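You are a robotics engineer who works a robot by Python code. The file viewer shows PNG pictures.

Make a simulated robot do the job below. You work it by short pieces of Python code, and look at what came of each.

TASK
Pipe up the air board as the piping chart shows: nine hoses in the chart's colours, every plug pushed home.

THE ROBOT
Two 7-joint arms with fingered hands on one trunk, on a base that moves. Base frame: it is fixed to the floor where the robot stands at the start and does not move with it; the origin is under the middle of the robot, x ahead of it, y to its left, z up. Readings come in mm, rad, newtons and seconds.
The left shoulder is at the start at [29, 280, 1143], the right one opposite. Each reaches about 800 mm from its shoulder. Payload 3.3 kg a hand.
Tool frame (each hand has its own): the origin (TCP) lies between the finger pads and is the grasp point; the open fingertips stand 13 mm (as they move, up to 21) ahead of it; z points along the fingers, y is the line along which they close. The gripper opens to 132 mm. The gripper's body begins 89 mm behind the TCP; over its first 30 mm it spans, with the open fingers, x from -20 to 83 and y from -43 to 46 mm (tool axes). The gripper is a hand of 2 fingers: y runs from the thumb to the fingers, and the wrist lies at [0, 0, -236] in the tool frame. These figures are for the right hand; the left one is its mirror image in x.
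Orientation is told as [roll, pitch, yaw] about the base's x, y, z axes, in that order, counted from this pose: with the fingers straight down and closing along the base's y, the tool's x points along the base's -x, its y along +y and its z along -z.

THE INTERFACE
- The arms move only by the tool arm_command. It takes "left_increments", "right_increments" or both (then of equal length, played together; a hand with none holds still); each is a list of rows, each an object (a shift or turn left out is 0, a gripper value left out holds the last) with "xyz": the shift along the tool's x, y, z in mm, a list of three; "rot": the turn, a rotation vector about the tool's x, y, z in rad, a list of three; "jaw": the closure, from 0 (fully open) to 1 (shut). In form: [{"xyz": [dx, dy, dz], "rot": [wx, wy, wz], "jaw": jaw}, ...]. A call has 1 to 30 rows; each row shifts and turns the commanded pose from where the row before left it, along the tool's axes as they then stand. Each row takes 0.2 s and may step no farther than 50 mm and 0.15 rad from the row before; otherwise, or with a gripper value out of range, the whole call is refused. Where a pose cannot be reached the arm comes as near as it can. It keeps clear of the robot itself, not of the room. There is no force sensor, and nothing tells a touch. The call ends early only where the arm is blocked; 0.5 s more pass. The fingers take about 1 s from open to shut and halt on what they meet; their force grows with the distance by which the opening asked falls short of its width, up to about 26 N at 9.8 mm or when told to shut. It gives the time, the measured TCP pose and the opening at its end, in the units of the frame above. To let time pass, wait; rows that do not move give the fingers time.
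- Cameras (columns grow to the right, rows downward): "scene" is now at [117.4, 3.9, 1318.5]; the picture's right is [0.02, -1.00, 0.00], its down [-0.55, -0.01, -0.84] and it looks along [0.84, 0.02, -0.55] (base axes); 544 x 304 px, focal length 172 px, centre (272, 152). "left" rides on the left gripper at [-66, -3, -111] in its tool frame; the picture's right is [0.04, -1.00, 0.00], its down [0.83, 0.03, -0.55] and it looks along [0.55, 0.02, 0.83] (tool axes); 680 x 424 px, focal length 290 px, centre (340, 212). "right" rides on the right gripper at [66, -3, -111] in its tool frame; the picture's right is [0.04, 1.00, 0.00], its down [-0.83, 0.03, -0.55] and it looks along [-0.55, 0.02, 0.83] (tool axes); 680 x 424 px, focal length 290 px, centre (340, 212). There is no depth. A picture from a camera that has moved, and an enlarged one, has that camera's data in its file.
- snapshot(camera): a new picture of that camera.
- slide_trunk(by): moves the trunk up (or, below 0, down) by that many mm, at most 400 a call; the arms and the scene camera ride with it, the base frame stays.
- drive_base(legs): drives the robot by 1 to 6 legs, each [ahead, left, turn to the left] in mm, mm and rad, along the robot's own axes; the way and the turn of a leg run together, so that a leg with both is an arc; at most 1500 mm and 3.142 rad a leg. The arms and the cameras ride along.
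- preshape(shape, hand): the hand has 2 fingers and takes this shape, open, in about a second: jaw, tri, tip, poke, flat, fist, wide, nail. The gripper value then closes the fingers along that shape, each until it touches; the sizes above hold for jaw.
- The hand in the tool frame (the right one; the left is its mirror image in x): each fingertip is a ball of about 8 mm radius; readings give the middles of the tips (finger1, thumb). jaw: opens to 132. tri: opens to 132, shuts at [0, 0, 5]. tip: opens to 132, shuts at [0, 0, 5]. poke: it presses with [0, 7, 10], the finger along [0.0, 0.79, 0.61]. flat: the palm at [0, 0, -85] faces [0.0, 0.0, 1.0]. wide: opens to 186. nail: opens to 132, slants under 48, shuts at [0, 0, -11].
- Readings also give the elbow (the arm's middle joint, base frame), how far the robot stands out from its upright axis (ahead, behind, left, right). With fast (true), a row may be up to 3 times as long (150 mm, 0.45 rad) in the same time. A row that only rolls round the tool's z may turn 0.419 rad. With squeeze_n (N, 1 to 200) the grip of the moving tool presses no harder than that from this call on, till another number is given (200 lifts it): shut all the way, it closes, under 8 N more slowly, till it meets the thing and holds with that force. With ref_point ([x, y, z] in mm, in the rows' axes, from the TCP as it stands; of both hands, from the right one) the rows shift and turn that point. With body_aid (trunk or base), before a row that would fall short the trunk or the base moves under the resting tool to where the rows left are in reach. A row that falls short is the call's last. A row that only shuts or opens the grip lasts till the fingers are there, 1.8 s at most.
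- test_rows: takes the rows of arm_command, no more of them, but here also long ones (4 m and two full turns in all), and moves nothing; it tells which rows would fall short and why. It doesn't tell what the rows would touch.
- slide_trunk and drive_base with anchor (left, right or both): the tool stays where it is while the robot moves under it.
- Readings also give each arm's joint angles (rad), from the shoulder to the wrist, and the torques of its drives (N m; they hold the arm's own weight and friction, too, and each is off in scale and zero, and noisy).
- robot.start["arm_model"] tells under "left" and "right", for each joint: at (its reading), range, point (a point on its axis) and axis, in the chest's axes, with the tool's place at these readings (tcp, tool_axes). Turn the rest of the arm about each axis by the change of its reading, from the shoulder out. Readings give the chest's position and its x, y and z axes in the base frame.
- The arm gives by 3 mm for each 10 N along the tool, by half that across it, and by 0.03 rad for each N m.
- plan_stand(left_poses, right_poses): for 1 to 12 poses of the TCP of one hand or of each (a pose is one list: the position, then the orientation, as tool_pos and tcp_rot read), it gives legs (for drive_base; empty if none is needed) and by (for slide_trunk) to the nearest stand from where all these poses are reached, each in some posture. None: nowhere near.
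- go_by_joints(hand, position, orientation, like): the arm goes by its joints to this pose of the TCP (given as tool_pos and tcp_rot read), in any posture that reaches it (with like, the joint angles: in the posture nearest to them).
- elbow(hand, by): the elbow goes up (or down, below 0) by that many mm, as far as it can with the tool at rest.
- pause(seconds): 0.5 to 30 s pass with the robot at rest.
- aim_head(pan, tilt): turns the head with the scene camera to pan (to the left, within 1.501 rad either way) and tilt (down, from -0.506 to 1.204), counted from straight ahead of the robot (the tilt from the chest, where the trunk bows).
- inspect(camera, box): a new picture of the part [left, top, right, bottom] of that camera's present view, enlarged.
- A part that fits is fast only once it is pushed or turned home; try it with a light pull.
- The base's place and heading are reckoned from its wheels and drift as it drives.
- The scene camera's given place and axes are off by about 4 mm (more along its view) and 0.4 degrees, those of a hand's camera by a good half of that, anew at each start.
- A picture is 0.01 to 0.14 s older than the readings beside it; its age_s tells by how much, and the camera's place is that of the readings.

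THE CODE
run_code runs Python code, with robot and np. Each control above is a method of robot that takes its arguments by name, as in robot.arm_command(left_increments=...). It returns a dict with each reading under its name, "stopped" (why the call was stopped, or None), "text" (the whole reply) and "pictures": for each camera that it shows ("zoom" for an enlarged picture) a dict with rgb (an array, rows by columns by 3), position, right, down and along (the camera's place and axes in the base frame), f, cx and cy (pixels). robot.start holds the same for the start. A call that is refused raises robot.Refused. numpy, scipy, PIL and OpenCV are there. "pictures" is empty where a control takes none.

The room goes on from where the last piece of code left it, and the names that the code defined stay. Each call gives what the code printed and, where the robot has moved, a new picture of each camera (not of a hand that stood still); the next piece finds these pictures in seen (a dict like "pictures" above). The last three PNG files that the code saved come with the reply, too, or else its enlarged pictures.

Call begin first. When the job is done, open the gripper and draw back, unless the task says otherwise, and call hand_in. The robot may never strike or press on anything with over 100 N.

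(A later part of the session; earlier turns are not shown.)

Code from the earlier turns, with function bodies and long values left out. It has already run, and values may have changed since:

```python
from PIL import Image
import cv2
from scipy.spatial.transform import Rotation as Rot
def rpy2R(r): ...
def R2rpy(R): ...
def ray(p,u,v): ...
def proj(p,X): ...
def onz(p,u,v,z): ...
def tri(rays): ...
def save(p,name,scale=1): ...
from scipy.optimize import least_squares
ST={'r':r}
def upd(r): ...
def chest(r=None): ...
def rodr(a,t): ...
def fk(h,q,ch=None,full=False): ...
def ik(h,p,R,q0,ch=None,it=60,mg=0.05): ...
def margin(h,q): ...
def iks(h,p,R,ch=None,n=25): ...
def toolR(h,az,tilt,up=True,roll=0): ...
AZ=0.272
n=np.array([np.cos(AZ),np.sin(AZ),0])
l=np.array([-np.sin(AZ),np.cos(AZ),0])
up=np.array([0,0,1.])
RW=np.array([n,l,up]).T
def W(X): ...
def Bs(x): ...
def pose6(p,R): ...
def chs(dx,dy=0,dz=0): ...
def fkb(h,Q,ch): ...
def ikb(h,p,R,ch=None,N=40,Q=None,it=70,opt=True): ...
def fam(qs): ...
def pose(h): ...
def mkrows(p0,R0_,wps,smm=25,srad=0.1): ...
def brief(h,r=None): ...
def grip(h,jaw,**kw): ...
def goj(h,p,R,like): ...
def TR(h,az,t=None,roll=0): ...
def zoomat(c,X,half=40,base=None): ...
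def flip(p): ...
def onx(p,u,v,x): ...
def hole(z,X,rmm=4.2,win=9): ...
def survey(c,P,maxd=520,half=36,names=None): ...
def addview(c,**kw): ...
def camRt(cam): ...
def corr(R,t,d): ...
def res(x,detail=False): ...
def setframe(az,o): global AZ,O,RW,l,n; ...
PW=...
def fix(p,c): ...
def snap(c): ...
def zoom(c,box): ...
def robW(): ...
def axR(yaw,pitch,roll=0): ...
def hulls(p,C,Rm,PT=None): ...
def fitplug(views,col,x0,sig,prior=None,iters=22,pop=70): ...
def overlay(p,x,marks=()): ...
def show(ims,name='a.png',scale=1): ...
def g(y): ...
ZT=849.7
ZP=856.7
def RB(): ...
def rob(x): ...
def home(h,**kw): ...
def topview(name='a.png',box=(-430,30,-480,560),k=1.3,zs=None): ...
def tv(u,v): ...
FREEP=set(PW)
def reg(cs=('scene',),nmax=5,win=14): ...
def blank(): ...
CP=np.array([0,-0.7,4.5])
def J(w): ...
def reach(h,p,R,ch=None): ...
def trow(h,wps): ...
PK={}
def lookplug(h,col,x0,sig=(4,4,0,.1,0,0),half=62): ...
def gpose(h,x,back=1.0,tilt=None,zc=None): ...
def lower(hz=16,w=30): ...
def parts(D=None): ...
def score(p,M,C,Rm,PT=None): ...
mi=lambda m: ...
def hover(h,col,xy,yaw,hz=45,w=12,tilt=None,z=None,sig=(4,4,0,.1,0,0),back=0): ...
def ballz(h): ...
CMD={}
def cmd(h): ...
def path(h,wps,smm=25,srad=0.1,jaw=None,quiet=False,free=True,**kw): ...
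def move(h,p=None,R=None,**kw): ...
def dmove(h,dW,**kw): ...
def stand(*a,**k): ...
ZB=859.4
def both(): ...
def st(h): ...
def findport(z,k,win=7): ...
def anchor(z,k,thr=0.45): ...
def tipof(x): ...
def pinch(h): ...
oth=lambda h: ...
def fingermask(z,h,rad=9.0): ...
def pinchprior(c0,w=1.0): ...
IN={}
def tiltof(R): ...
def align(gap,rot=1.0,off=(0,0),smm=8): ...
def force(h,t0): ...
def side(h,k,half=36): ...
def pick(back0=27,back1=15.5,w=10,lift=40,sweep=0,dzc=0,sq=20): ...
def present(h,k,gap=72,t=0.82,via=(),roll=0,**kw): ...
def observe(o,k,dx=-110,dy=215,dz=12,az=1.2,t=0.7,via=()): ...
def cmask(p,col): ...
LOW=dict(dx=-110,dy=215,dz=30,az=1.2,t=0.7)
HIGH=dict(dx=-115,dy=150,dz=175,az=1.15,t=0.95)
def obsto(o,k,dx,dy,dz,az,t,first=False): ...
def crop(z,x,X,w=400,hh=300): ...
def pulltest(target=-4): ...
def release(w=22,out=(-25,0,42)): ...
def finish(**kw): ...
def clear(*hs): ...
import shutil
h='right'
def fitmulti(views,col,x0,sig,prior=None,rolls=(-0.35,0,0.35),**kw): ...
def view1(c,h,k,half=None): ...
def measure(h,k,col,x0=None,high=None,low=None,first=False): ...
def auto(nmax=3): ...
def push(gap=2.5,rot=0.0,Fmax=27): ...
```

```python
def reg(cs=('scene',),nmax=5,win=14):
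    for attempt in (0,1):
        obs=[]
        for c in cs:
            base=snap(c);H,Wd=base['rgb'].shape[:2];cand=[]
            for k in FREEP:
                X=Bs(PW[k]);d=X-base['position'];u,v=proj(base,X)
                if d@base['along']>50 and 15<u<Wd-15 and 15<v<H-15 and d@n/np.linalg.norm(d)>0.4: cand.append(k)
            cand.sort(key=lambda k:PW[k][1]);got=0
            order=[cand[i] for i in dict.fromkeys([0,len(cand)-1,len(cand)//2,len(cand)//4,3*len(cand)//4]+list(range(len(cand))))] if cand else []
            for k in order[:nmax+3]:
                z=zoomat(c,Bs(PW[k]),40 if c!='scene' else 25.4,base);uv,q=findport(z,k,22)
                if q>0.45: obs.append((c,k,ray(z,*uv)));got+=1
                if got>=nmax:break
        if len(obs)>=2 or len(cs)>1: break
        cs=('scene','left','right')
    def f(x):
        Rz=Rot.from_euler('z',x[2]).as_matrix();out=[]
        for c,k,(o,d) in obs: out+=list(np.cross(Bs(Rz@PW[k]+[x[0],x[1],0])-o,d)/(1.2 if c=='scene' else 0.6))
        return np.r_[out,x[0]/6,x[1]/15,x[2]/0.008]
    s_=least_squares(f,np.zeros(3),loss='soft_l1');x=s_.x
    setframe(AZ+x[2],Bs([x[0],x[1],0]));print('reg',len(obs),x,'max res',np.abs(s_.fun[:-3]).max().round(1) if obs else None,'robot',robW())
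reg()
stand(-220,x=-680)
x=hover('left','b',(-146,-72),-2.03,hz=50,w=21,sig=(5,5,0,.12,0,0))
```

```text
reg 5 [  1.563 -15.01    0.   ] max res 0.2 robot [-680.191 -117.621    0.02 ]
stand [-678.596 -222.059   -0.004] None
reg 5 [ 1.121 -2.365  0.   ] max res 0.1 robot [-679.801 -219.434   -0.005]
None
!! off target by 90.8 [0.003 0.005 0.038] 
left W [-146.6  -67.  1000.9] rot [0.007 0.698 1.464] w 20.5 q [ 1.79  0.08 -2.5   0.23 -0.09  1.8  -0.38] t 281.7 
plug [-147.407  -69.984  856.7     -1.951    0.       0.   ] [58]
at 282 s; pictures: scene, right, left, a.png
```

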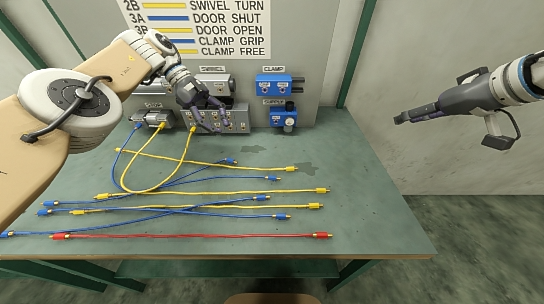

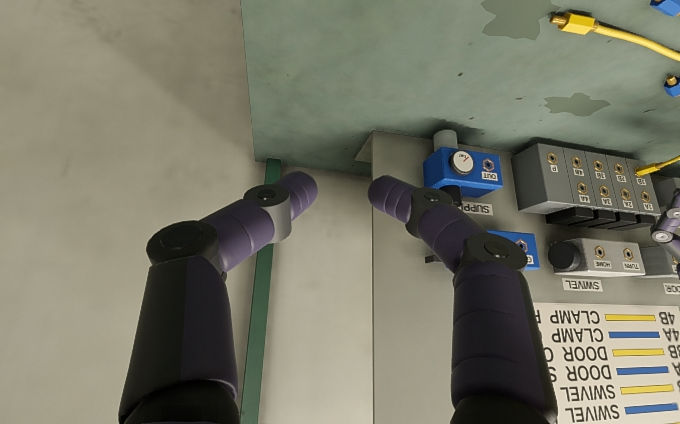

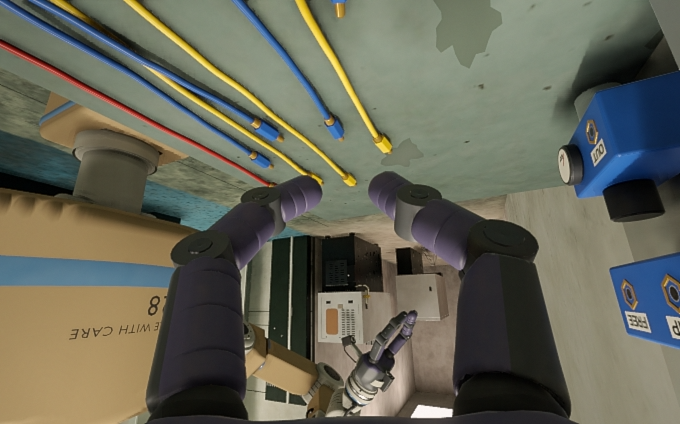

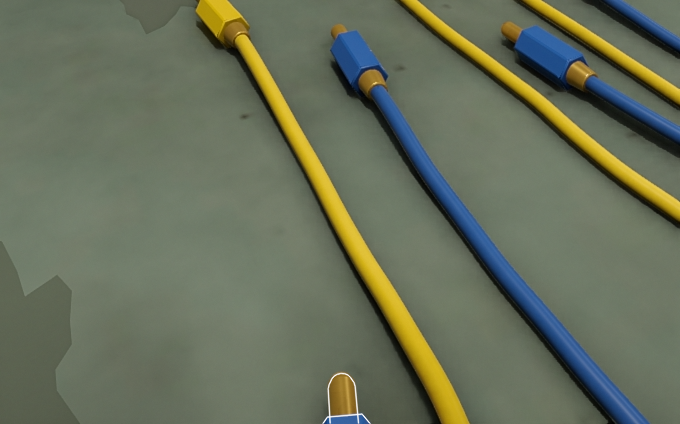

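```python
h='left';R=TR(h,-1.45);p=Bs([-146,-72,ZP+50])-R@CP;print(reach(h,p-up*48,R))
move(h,p+up*90,R,quiet=True);move(h,p,R)
x,z=lookplug(h,'b',[-146,-72,ZP,-2.0,0,0],(5,5,0,.12,0,0),75);PK.update(h=h,col='b',x=x,tilt=None)
Jp=x[:3]-21*(RW.T@axR(x[3],0)[:,0]);print('J',Jp,'tip',tipof(x))
show([overlay(z,x,[Bs([-168,-95,ZT+3]),Bs([-168,-50,ZT+3])])])
```

```text
(0.68, array([ 1.67,  0.51, -1.88,  1.11, -0.76,  0.64, -0.6 ]))
left W [-148.2  -69.4  909. ] rot [-0.002  0.704  2.   ] w 20.5 q [ 1.92  0.51 -2.25  1.27 -0.39  0.74 -0.26] t 285.3 
plug [-147.893  -67.556  856.7     -1.937    0.       0.   ] [434]
J [-140.373  -47.948  856.7  ] tip [-157.974  -93.839  856.7  ]
at 285 s; pictures: scene, left, a.png
```

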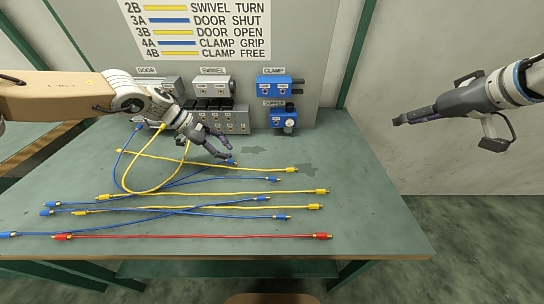

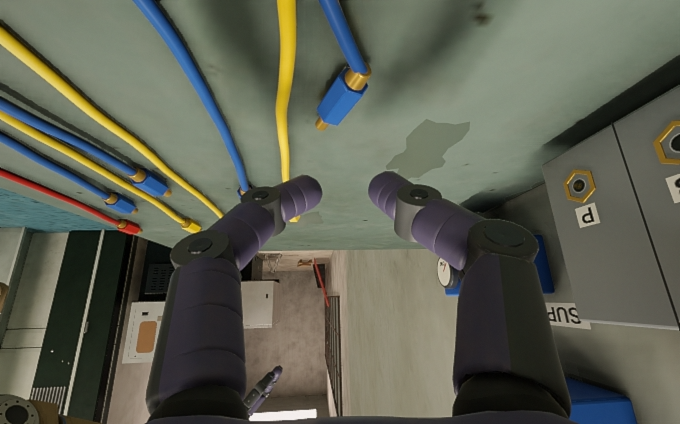

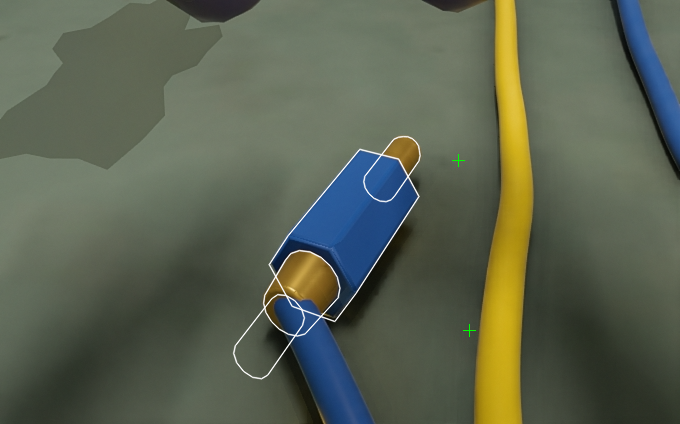

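```python
R=TR(h,-1.45);p=Bs([-149,-87,ZB+1.5])-R@CP
move(h,p+up*12,R,smm=12,quiet=True);move(h,p,R,smm=5,quiet=True,free=False);print(ballz(h))
dmove(h,[34,1,0],smm=6,quiet=True);dmove(h,[-3,0,0],quiet=True);dmove(h,[0,0,30],smm=10,quiet=True,free=True)
x=hover('left','b',(-130,-68),-1.15,hz=50,w=10,back=10,sig=(5,5,0,.2,0,0))
```

```text
[860.3 860.7]
(0.67, array([ 1.67,  0.61, -1.9 ,  1.35, -0.61,  0.34, -0.24]))
left W [-135.5  -55.7  910.7] rot [-0.005  0.7    2.298] w 8.9 q [ 1.92  0.62 -2.14  1.46 -0.47  0.42 -0.06] t 291.6 
plug [-128.016  -65.388  856.7     -1.321    0.       0.   ] [392]
at 292 s; pictures: scene, left, a.png
```

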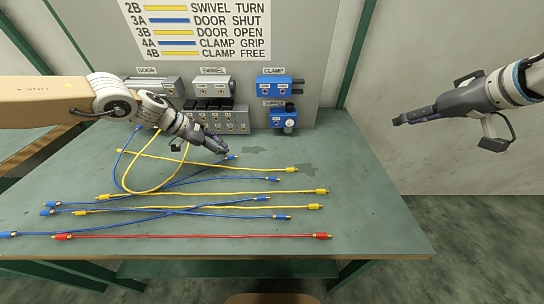

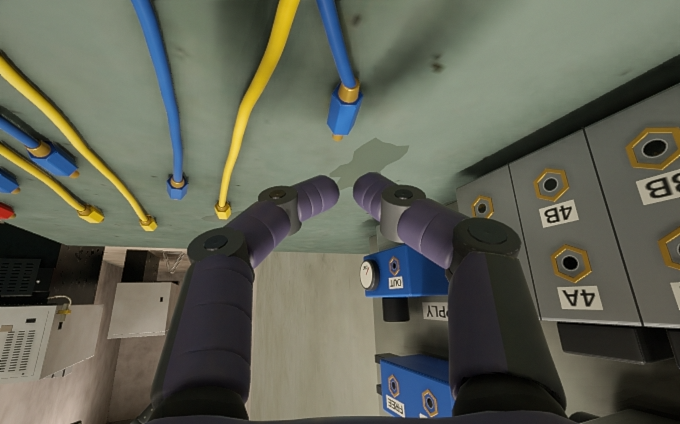

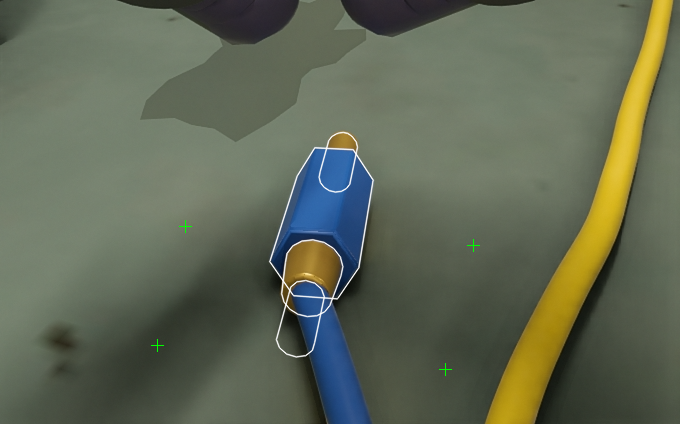

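```python
pick(back0=23,w=11);shutil.copy('a.png','b.png')
path(h,[(Bs([-115,-10,935]),TR(h,-0.8))],smm=15,srad=0.08)
stand(-130,x=-675)
present(h,'A1',t=0.85,via=[(Bs([-110,90,945]),TR(h,-0.3))])
x=measure(h,'A1','b',first=True)
```

```text
refit along,lateral [-3.4 -2.7] [256]
down [859.7 860.7] [-0.8  0.3 -2.5]
slid [859.9 861.2] [-0.4 -0.5 -3. ]
[860.6 860.7] 3.2 [[-0.3, 8.9, 4.0], [0.4, -8.6, 4.6]] [10.81, -0.82, 2.37, -0.54, 0.38, 0.31, 0.07] 295.6
[898.1 896.8] 1.5 [[0.0, 8.3, 4.4], [-0.3, -9.0, 5.9]] [12.27, -1.62, 3.13, -2.01, 1.1, 0.27, 0.11] 298.4
left W [-116.5   -9.   934.2] rot [0.007 0.706 2.653] w 1.6 q [ 1.96  0.75 -2.06  1.59 -0.6   0.18  0.18] t 300.2 
stand [-675.195 -127.57    -0.004] None
reg 5 [ 0.087  1.218 -0.001] max res 0.2 robot [-675.15  -129.475   -0.003]
left W [-75.2  93.6 947.2] rot [ 0.     0.723 -2.83 ] w 1.2 q [ 1.99  0.47 -2.    1.61 -1.   -0.33  1.12] t 304.5 
obs reach (0.08, array([ 2.16, -0.32, -2.4 ,  0.47, -0.31,  1.12,  0.64]))
!! off target by 42.2 [-0.004 -0.002 -0.021] 
tip-port [-23.6   3.5  13.8] yaw,pitch [0.074 0.248] pinch-centre [-21.4  -3.6  -0.5] anch [0.88, 0.89, 0.18] sc [405, 322]
at 309 s; pictures: scene, right, left, a.png, b.png, m.png
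```

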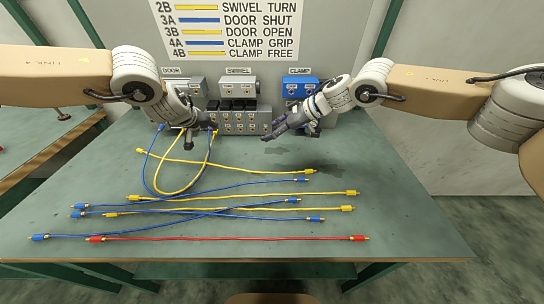

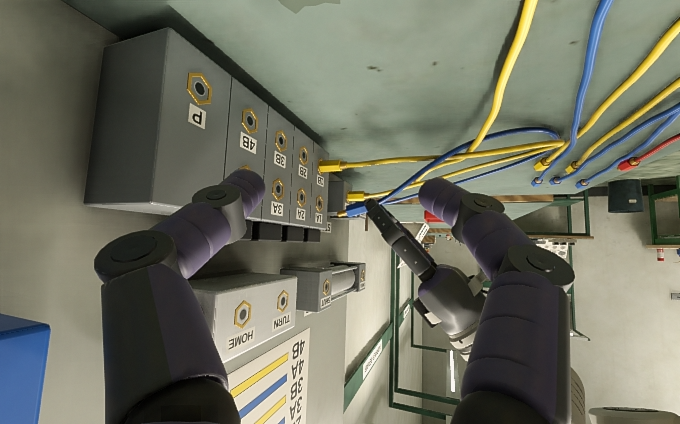

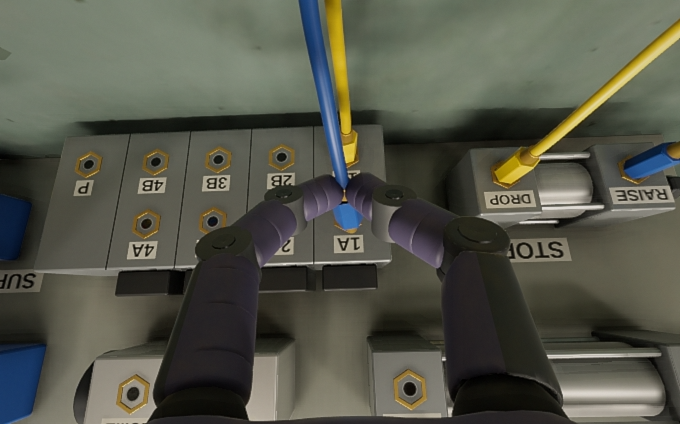

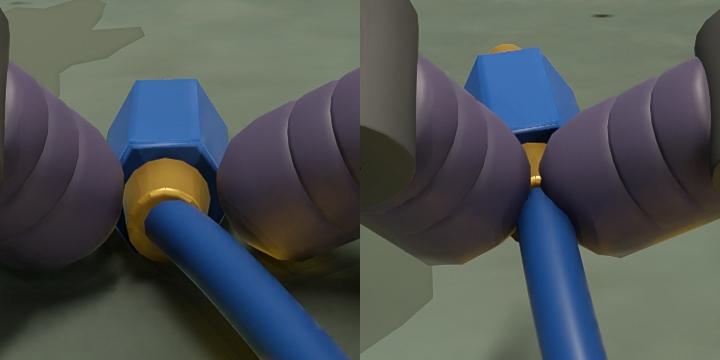

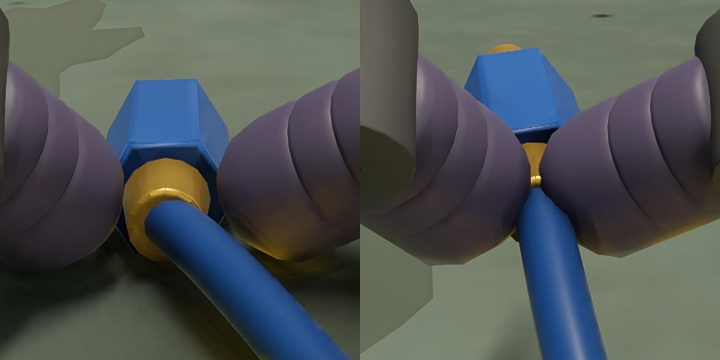

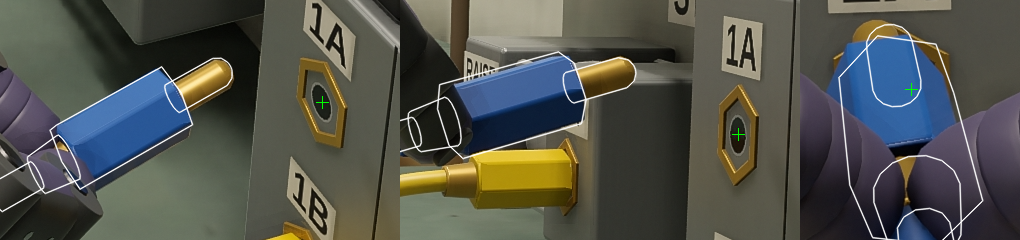

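```python
IN['hl']=(dict(dy=195,dz=165,dx=-125),{});print(reach(h,Bs(PW['A1']+[-30,0,4]),TR(h,-0.07,1.1)));auto(4)
```

```text
(0.43, array([ 1.91,  0.18, -2.06,  0.83, -1.04,  0.23,  0.69]))
tilt 1.04
tip-port [-10.6  -3.7   1.6] yaw,pitch [-0.001  0.078] pinch-centre [-21.4   2.6   2.5] anch [0.8, 0.93, 0.92] sc [379, 390]
tilt 1.09
tip-port [-6.3  2.7 -1.2] yaw,pitch [0.016 0.024] pinch-centre [-19.6  -1.6   4.9] anch [0.79, 0.89, 0.88] sc [331, 385]
tilt 1.11
tip-port [-7.  -0.5  0.1] yaw,pitch [-0.005  0.013] pinch-centre [-20.6   0.4   5.7] anch [0.8, 0.79, 0.88] sc [365, 389]
tilt 1.11
0.4mm:0N 6.3mm:3N 8.7mm:3N 10.5mm:8N 10.3mm:13N 16.0mm:10N 16.3mm:14N 16.1mm:21N  [20.8 -2.2 -2.7]
pull [-8.6  0.6  2.1] pinch moved -2.0
at 333 s; pictures: scene, right, left, m.png, a.png
```

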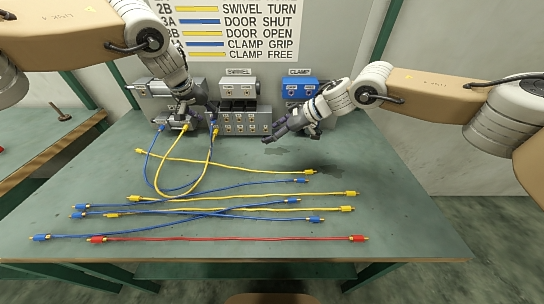

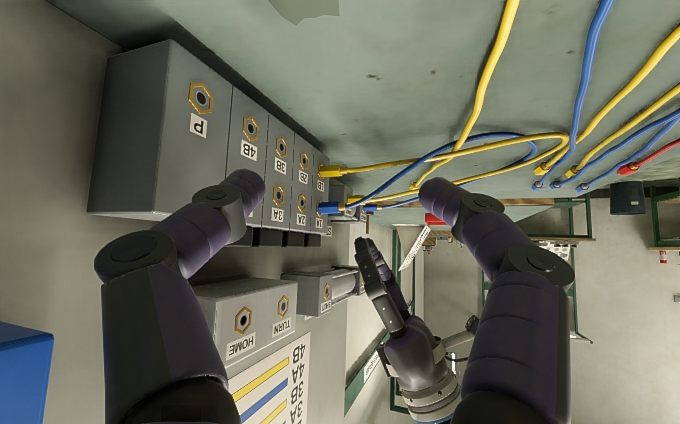

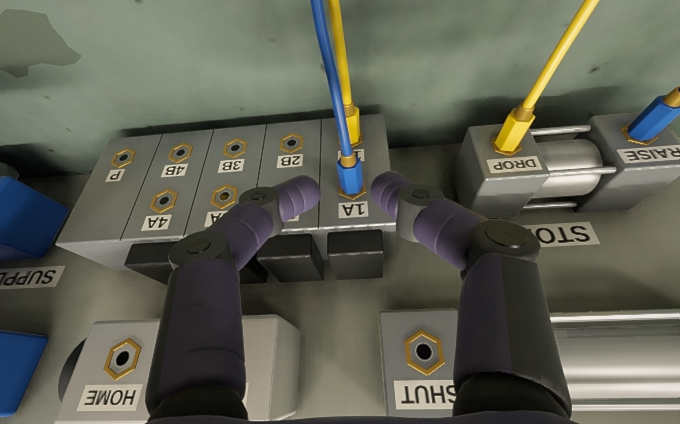

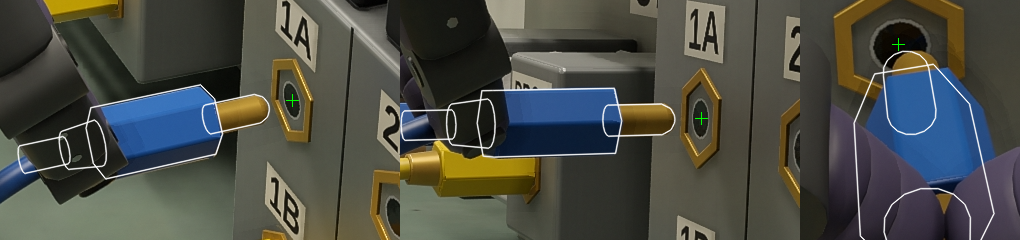

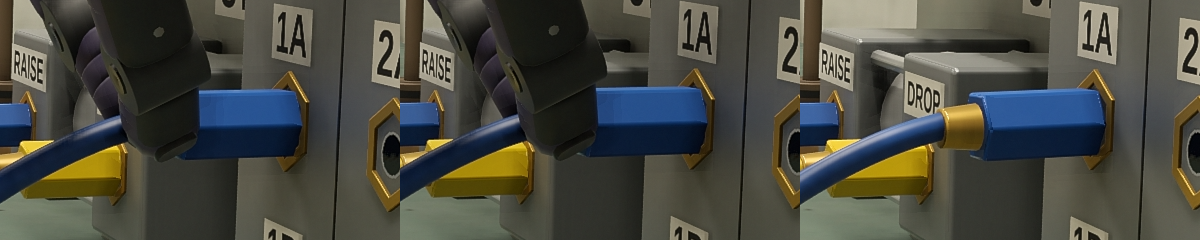

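```python
HIGH.update(dy=175,dz=170,dx=-120)
_hover=hover
def hover(h,col,xy,yaw,hz=50,w=10,tilt=None,z=None,sig=(5,5,0,.12,0,0),back=10):
    R=TR(h,yaw,tilt);rc=reach(h,Bs([*xy,ZP])-R@CP-20*axR(yaw,0)[:,0],R)
    if rc is None or rc[0]<0.1: print('NOT REACHABLE',rc);return None
    return _hover(h,col,xy,yaw,hz,w,tilt,z,sig,back)
def take(h,col,xy,yaw,tol=0.2,**kw):
    x=hover(h,col,xy,yaw)
    if x is None: return False
    im=overlay(PK['z'],x)[20:400,170:510]
    if abs(x[3]-yaw)>tol or np.linalg.norm(x[:2]-xy)>14: print('unexpected plug pose');return False
    pick(**kw);show([im,np.array(Image.open('a.png'))],scale=0.75)
    return True
clear();stand(-400,x=-685)
take('left','y',(-184,-279),-1.55)
```

```text
stand [-685.323 -410.982   -0.002] None
reg 5 [ 0.046 -5.203  0.   ] max res 0.1 robot [-685.371 -405.775   -0.002]
(0.62, array([ 1.69,  0.51, -1.95,  1.24, -0.69,  0.63, -0.57]))
left W [-182.5 -269.4  910.1] rot [0.003 0.697 1.906] w 10.0 q [ 1.85  0.55 -2.03  1.32 -0.66  0.7  -0.46] t 345.2 
plug [-187.089 -249.409  856.7     -1.434    0.       0.   ] [439]
unexpected plug pose
at 345 s; pictures: scene, right, left, a.png
```

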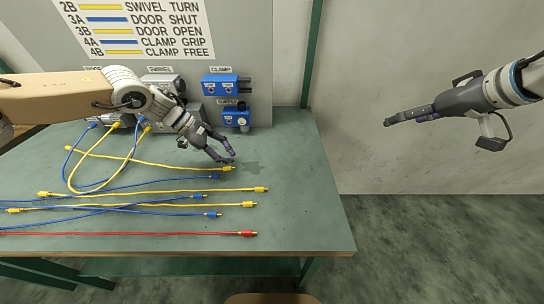

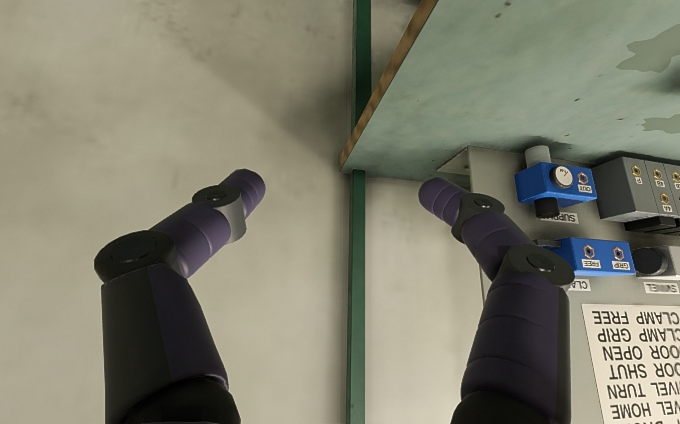

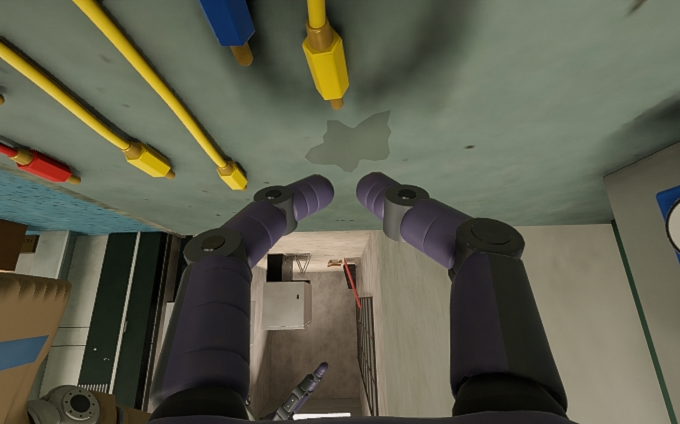

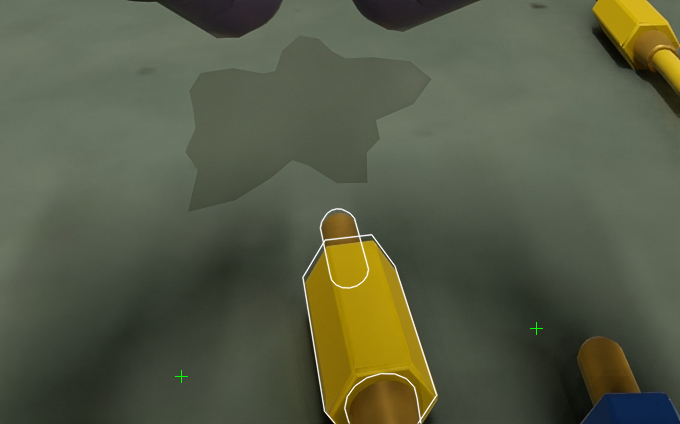

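```python
take('left','y',(-187,-249),-1.44,back0=24)
```

```text
(0.67, array([ 1.68,  0.65, -1.89,  1.36, -0.7 ,  0.53, -0.52]))
left W [-189.  -238.3  909.1] rot [0.001 0.698 2.01 ] w 10.0 q [ 1.89  0.68 -2.05  1.46 -0.63  0.61 -0.39] t 346.1 
plug [-188.457 -250.273  856.7     -1.433    0.       0.   ] [351]
refit along,lateral [-2.9  0.8] [217]
down [861.9 861.8] [-2.   0.9 -3.1]
slid [861.1 861.2] [-1.9 -0.4 -3.8]
[860.5 861.8] 2.7 [[-0.7, 8.9, 4.5], [0.7, -9.5, 4.1]] [9.0, -0.43, 2.09, 0.14, 0.11, 0.23, 0.08] 350.6
[898.  898.8] 0.7 [[-0.7, 8.9, 4.5], [0.9, -8.4, 4.8]] [11.07, -0.78, 3.38, -1.05, 0.98, 0.34, 0.09] 353.3
at 353 s; pictures: scene, left, a.png
```

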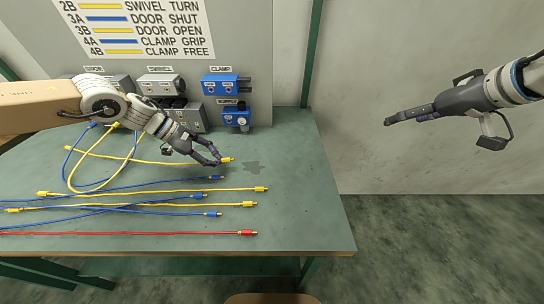

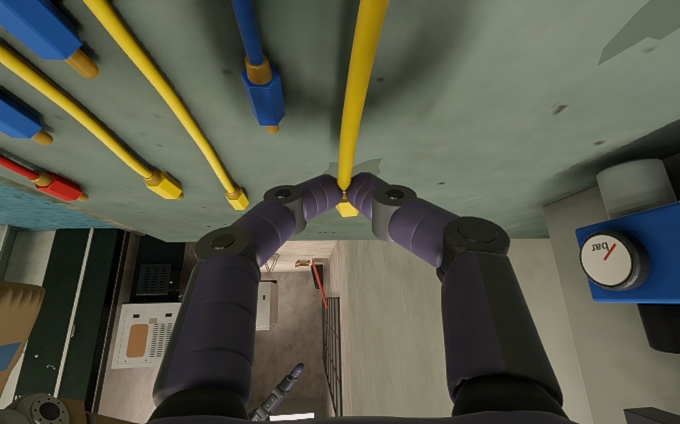

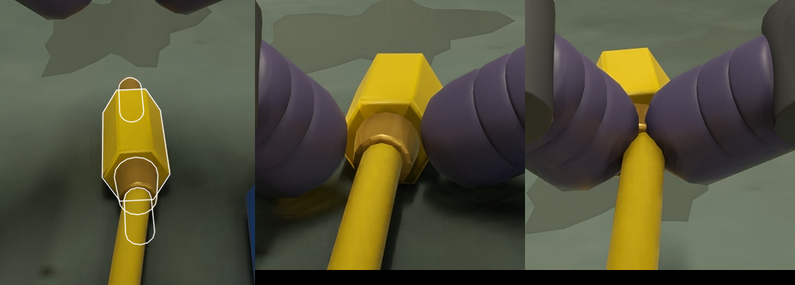

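```python
T0=np.array(ST['r'][h+'_joint torques'])
move(h,Bs([-205,-440,905]),TR(h,-1.35),smm=12)
a=zoomat('scene',Bs([-160,150,870]),45)
stand(-560,x=-685,doreg=None)
b=zoomat('scene',Bs([-160,100,870]),45);show([a['rgb'],b['rgb']])
```

```text
left W [-204.3 -439.8  907.4] rot [0.004 0.699 2.096] w 0.9 q [ 1.77  0.24 -1.85  1.44 -0.64  0.24  0.  ] t 357.5 
stand [-683.47  -564.447    0.   ] None
at 360 s; pictures: scene, right, left, a.png
```

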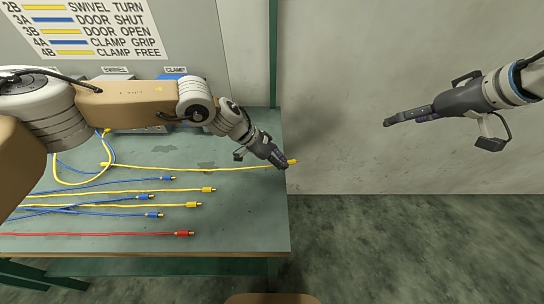

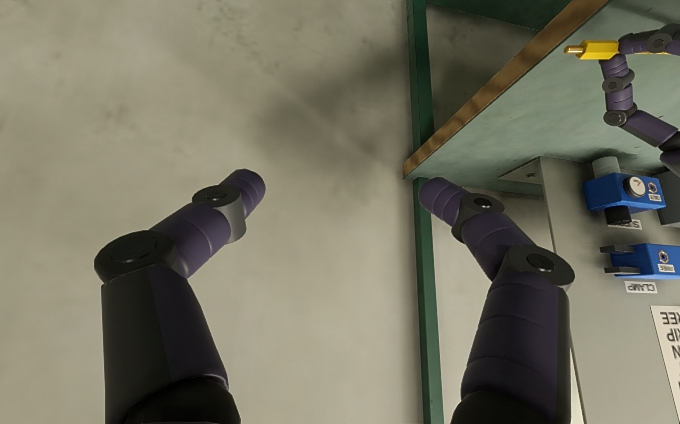

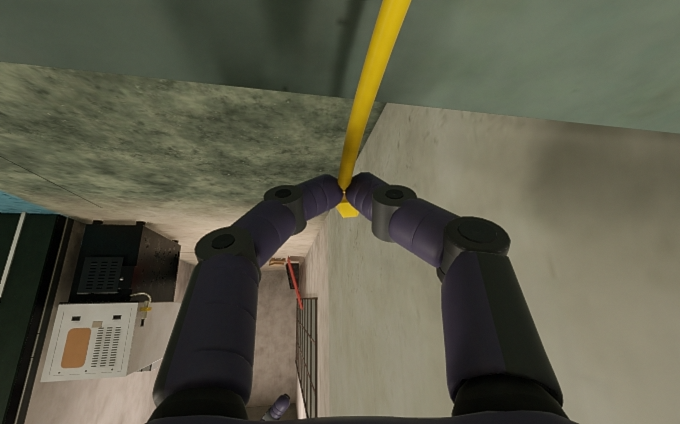

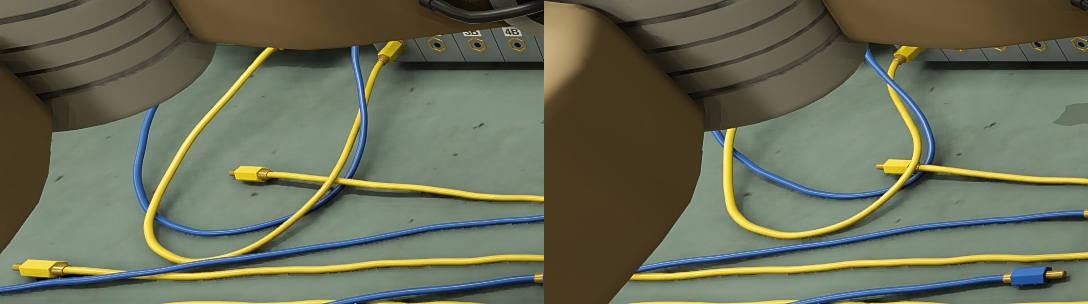

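```python
def trunk(by):
    r=upd(robot.slide_trunk(by=float(by)));CMD.clear();print('trunk',W(r['chest position']).round(),r['chest axes'][0],r['stopped'],[W(pose(k)[0]).round() for k in ('left','right')])
move(h,Bs([-205,-460,1040]),TR(h,-0.9,0.8),smm=15)
trunk(150)
move(h,Bs([-205,-330,1190]),TR(h,-0.6,0.75),smm=15)
trunk(160)
a=zoomat('scene',Bs([-160,50,900]),50)
move(h,Bs([-205,-330,1420]),TR(h,-0.6,0.65),smm=10)
b=zoomat('scene',Bs([-160,50,900]),50);show([a['rgb'],b['rgb']])
```

```text
left W [-205.8 -460.2 1041.3] rot [0.005 0.77  2.551] w 0.9 q [ 2.06  0.72 -1.69  1.95 -0.88  0.07  0.48] t 362.5 
trunk [-679. -565. 1291.] [0.9533, 0.3018, -0.0112] None [array([-205., -459., 1190.]), array([-234., -866., 1228.])]
left W [-207.1 -328.7 1189.2] rot [0.001 0.814 2.858] w 0.9 q [ 1.66  1.02 -1.13  2.09 -1.28 -0.1   0.49] t 367.6 
trunk [-680. -564. 1453.] [0.9533, 0.3019, -0.0033] None [array([-206., -329., 1350.]), array([-234., -866., 1388.])]
left W [-204.7 -329.9 1421.6] rot [0.001 0.927 2.855] w 0.0 q [ 1.7   1.02 -0.98  2.06 -1.33 -0.04  0.5 ] t 373.4
at 373 s; pictures: scene, right, left, a.png
```

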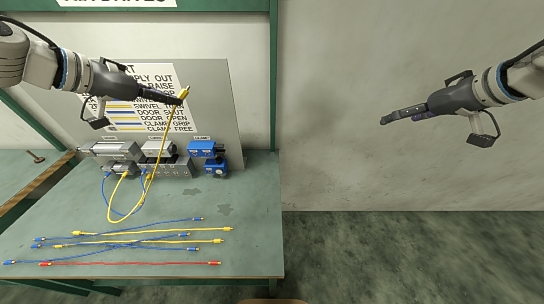

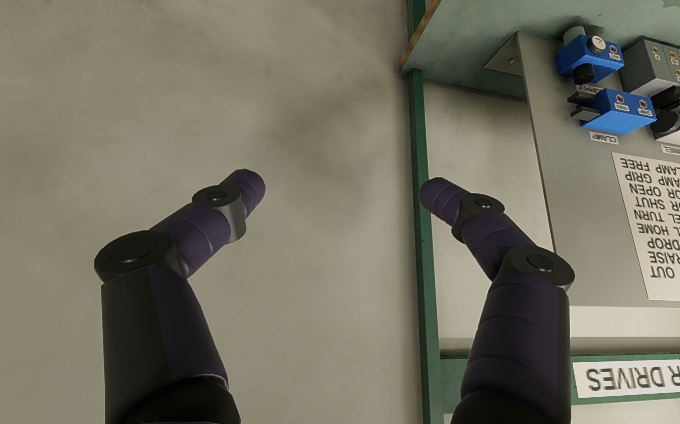

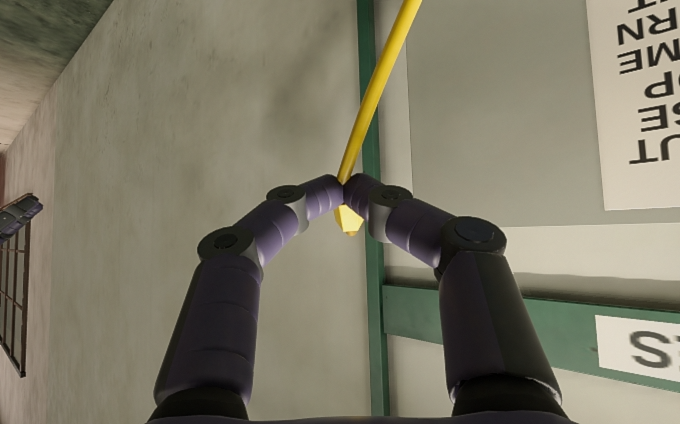

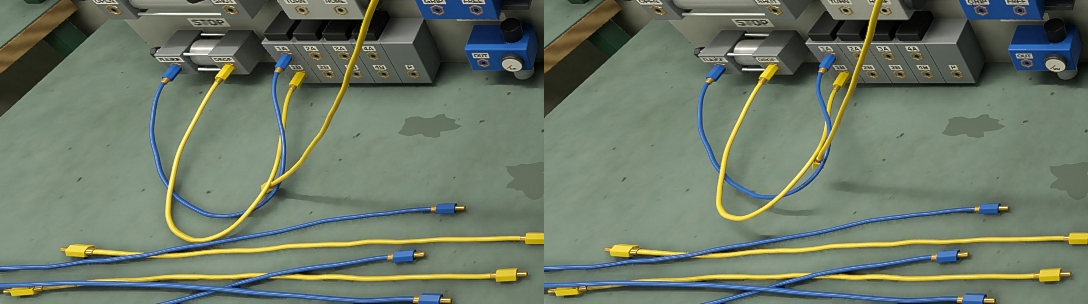

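```python
sc=snap('scene');a=zoom('scene',[100,160,190,211]);st(h)
print(W(tri([ray(b,275,160),ray(b,275,160)[::1]][:1]+[(Bs([-190,0,0]),up)])[0]))
show([cv2.resize(a['rgb'],None,fx=1.6,fy=1.6,interpolation=cv2.INTER_CUBIC)])
```

```text
[1418.4 1419.5] 0.0 [[0.0, 7.0, 5.3], [0.2, -7.2, 3.8]] [7.64, -0.8, 3.4, -0.85, 1.63, -0.17, 0.15] 373.4
[-193.267    2.245  940.139]
at 373 s; pictures: a.png
```

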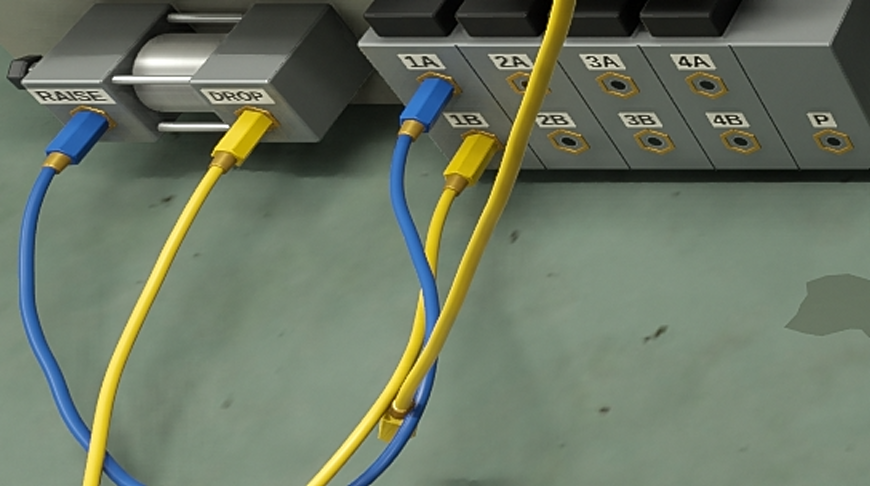

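```python
stand(-130,x=-685,doreg=None)
print(reach(h,Bs([-205,100,1560]),TR(h,-0.6,0.5)))
T0=np.array(ST['r'][h+'_joint torques'])
move(h,Bs([-200,95,1480]),TR(h,-0.6,0.55),smm=10)
a=zoomat('scene',Bs([-160,110,900]),40)
move(h,Bs([-200,95,1545]),TR(h,-0.6,0.5),smm=8);upd(robot.pause(seconds=1))
b=zoomat('scene',Bs([-160,110,920]),40);show([a['rgb'],b['rgb']]);st(h)
```

```text
stand [-690.073 -111.34    -0.003] None
(0.42, array([ 2.39,  0.94, -1.58,  1.86, -1.05,  0.18,  0.61]))
left W [-198.7   98.6 1480.9] rot [0.004 1.022 2.847] w 0.0 q [ 1.87  0.95 -1.07  2.   -1.27 -0.03  0.55] t 379.1 
left W [-201.    95.6 1543.1] rot [0.002 1.067 2.855] w 0.0 q [ 2.1   0.92 -1.2   1.89 -1.25  0.06  0.57] t 381.4 
[1540.9 1540.3] 0.0 [[0.5, 6.8, 4.8], [-0.3, -6.0, 4.7]] [8.0, -3.26, 2.7, -1.78, 1.48, -0.23, 0.09] 382.6
at 384 s; pictures: scene, right, left, a.png
```

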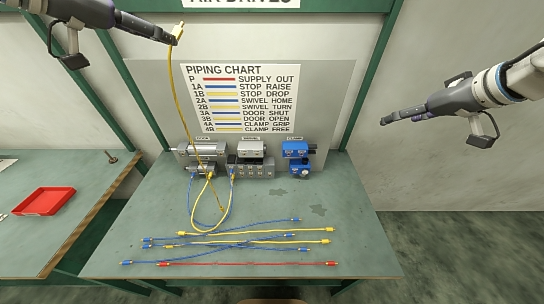

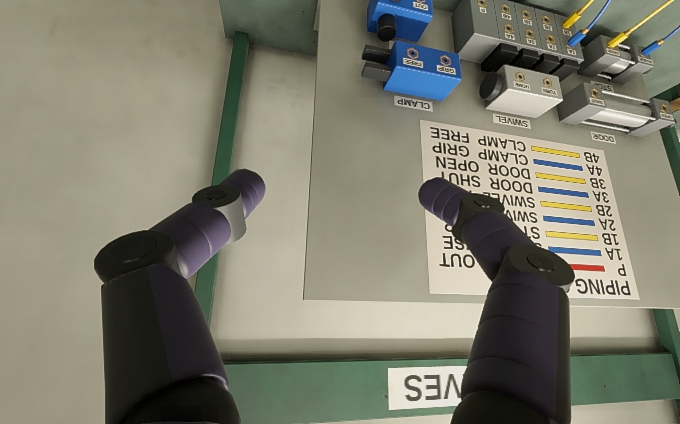

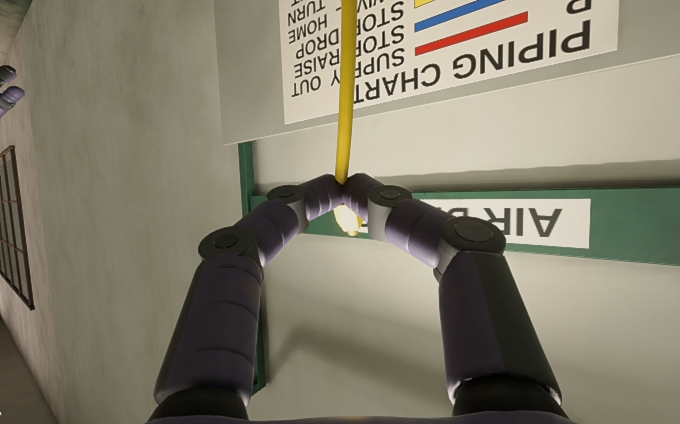

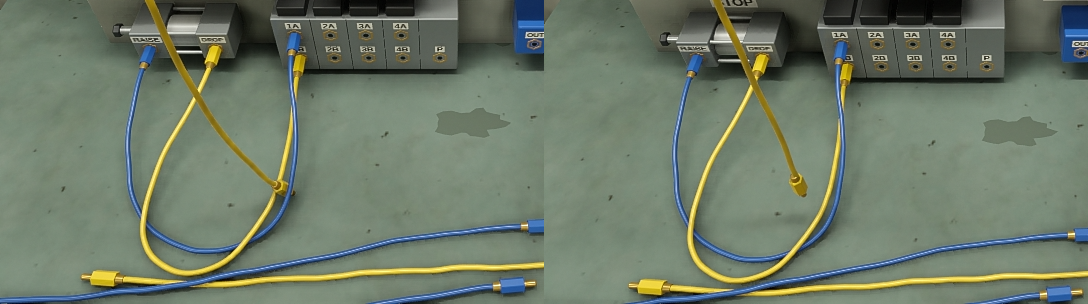

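```python
def shift(dy,dx=0):
    o,R=RB();d=R.T@(l*dy+n*dx);r=upd(robot.drive_base(legs=[[float(d[0]),float(d[1]),0]]));CMD.clear()
    if r['stopped']: print('base stopped',r['stopped'])
move(h,Bs([-165,95,1550]),TR(h,-0.9,0.5),smm=8,quiet=True)
shift(360);upd(robot.pause(seconds=2));print(W(pinch(h)),robW())
path(h,[(Bs([-165,430,1470]),TR(h,-1.0,0.55)),(Bs([-165,335,1400]),TR(h,-1.2,0.65))],smm=10)
for dz,dy in ((-100,-110),(-110,-110),(-100,-110)):
    trunk(dz);shift(dy)
p=W(cmd(h)[0]);move(h,Bs([-155,p[1]-70,985]),TR(h,-1.35,0.9),smm=12)
shift(-130);reg()
topview(box=(-450,30,-350,600),k=1.0);
```

```text
[-163.763  450.924 1545.593] [-686.089  246.239    0.004]
left W [-164.8  335.4 1399.1] rot [-0.003  0.92   2.25 ] w 0.0 q [ 1.78  0.61 -1.35  1.43 -1.01  0.37 -0.14] t 397.8 
trunk [-682.  245. 1359.] [0.9519, 0.3063, -0.0061] None [array([-164.,  335., 1301.]), array([-238.,  -52., 1290.])]
trunk [-681.  130. 1248.] [0.9516, 0.3068, -0.0175] None [array([-165.,  220., 1191.]), array([-236., -167., 1179.])]
trunk [-675.   20. 1148.] [0.9515, 0.3044, -0.0434] None [array([-164.,  108., 1092.]), array([-236., -280., 1079.])]
left W [-154.2  -78.2  986.5] rot [-0.003  0.675  2.099] w 0.0 q [ 1.7   0.2  -1.35  1.   -1.23  0.28 -0.47] t 411.3 
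reg 5 [-2.079  3.079  0.002] max res 0.2 robot [-684.659 -233.565   -0.002]
at 413 s; pictures: scene, right, left, a.png
```

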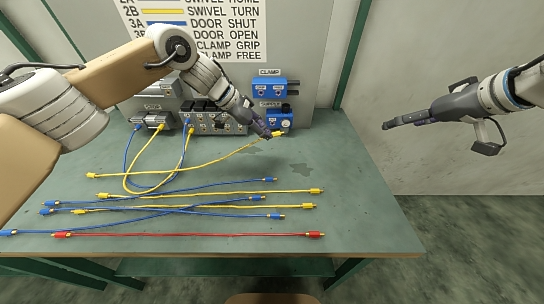

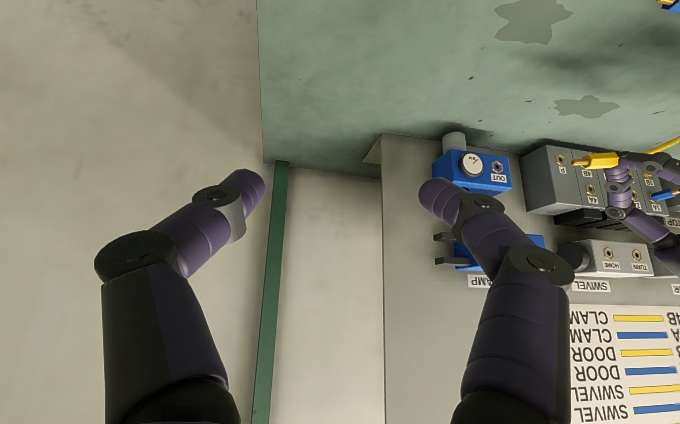

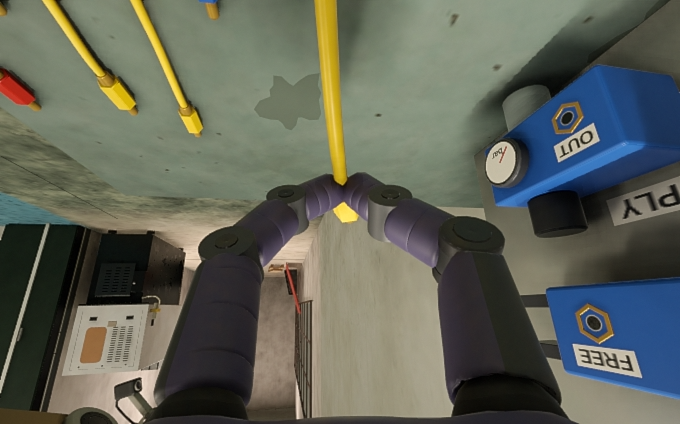

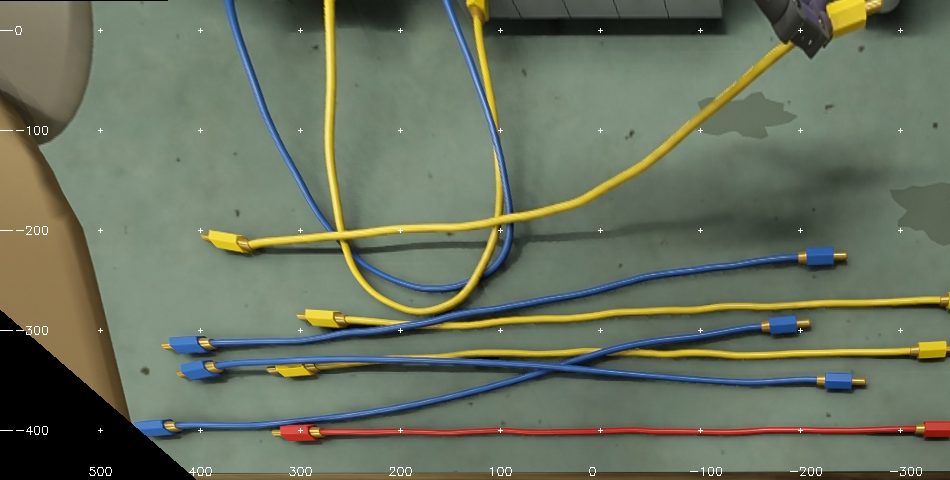

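```python
move(h,Bs([-145,-222,872]),TR(h,-1.4,1.0),smm=12);grip(h,J(24));dmove(h,[0,0,40],smm=12,free=True,quiet=True)
shift(-110);reg()
x=hover('left','y',(-141,-243),-1.4,sig=(7,7,0,.25,0,0))
```

```text
left W [-144.  -223.6  870.4] rot [-0.004  0.57   2.053] w 0.0 q [ 1.57  0.04 -1.55  0.72 -1.1   0.32 -0.65] t 416.6 
reg 5 [-0.036 -1.837  0.   ] max res 0.3 robot [-685.573 -340.703    0.   ]
(0.6, array([ 1.55,  0.38, -1.69,  0.98, -0.87,  0.51, -0.64]))
left W [-139.5 -229.8  910.2] rot [-0.007  0.699  2.05 ] w 8.9 q [ 1.57  0.39 -1.43  0.96 -1.16  0.4  -0.76] t 422.6 
plug [-138.857 -242.665  856.7     -1.32     0.       0.   ] [350]
at 423 s; pictures: scene, right, left, a.png
```

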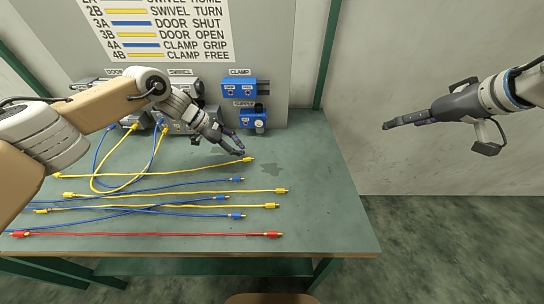

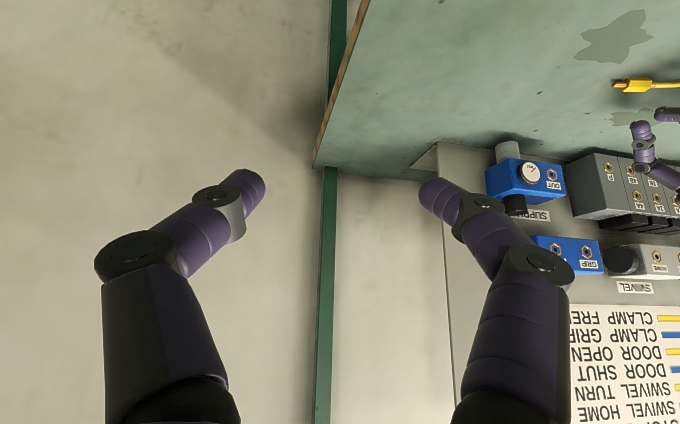

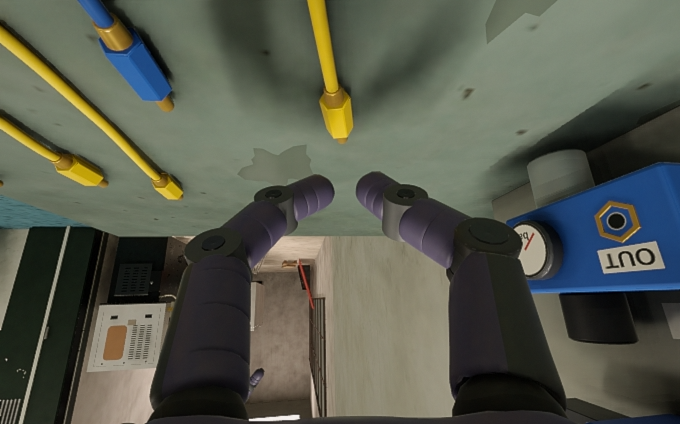

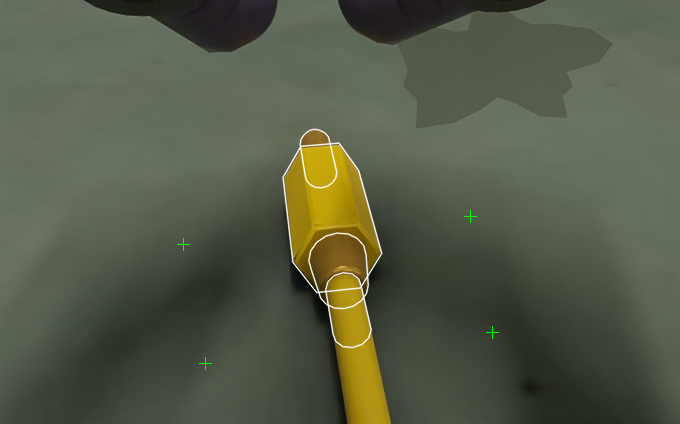

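```python
upd(robot.elbow(hand=h,by=50));CMD.clear()
pick(back0=24);shutil.copy('a.png','b.png')
path(h,[(Bs([-135,-170,920]),TR(h,-0.7))],smm=15,srad=0.08)
stand(-210,x=-675)
present(h,'B3',t=0.85,via=[(Bs([-115,-10,905]),TR(h,-0.25))])
x=measure(h,'B3','y',first=True)
if IN['good']: auto(4)
```

```text
refit along,lateral [-0.2  0.2] [213]
down [859.7 860.6] [-0.9  0.8 -0.9]
slid [859.8 861. ] [-0.3 -0.6 -2.7]
[861.2 861.4] 1.8 [[-0.7, 8.1, 4.8], [0.0, -9.2, 5.1]] [10.4, -1.11, 2.25, -0.2, 0.33, 0.33, 0.18] 427.7
[900.2 900.6] 0.9 [[-0.9, 8.5, 4.8], [-0.3, -9.7, 4.7]] [12.25, -0.87, 3.1, -1.19, 1.05, 0.31, 0.1] 430.0
left W [-135.8 -168.6  919.2] rot [0.002 0.696 2.758] w 0.9 q [ 1.86  0.69 -1.94  1.7  -0.68 -0.06  0.33] t 432.1 
stand [-672.524 -207.831    0.004] None
reg 5 [-0.072  3.171 -0.   ] max res 0.2 robot [-672.445 -211.025    0.004]
left W [-73.9   1.4 894.9] rot [-0.002  0.717 -2.838] w 0.1 q [ 1.77  0.44 -1.9   1.53 -0.96 -0.48  1.01] t 436.4 
tip-port [-21.7   5.   -0. ] yaw,pitch [0.069 0.037] pinch-centre [-20.9  -0.3   2.6] anch [0.78, 0.77, 0.98] sc [405, 355]
tilt 0.88
tip-port [-9.5 -0.6  2. ] yaw,pitch [0.027 0.005] pinch-centre [-20.1  -1.9   3. ] anch [0.76, 0.74, 0.37] sc [415, 371]
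tilt 0.88
tip-port [-6.4 -0.   0.1] yaw,pitch [0.003 0.005] pinch-centre [-21.2   1.    4.7] anch [0.76, 0.75, 0.54] sc [421, 371]
tilt 0.88
1.6mm:0N 2.9mm:2N 7.2mm:3N 7.3mm:7N 9.6mm:12N 14.7mm:11N 14.8mm:17N 14.9mm:22N  [22.1 -2.4 -3.7]
pull [-10.3  -0.4   3.3] pinch moved -1.4
at 462 s; pictures: scene, right, left, b.png, m.png, a.png
```

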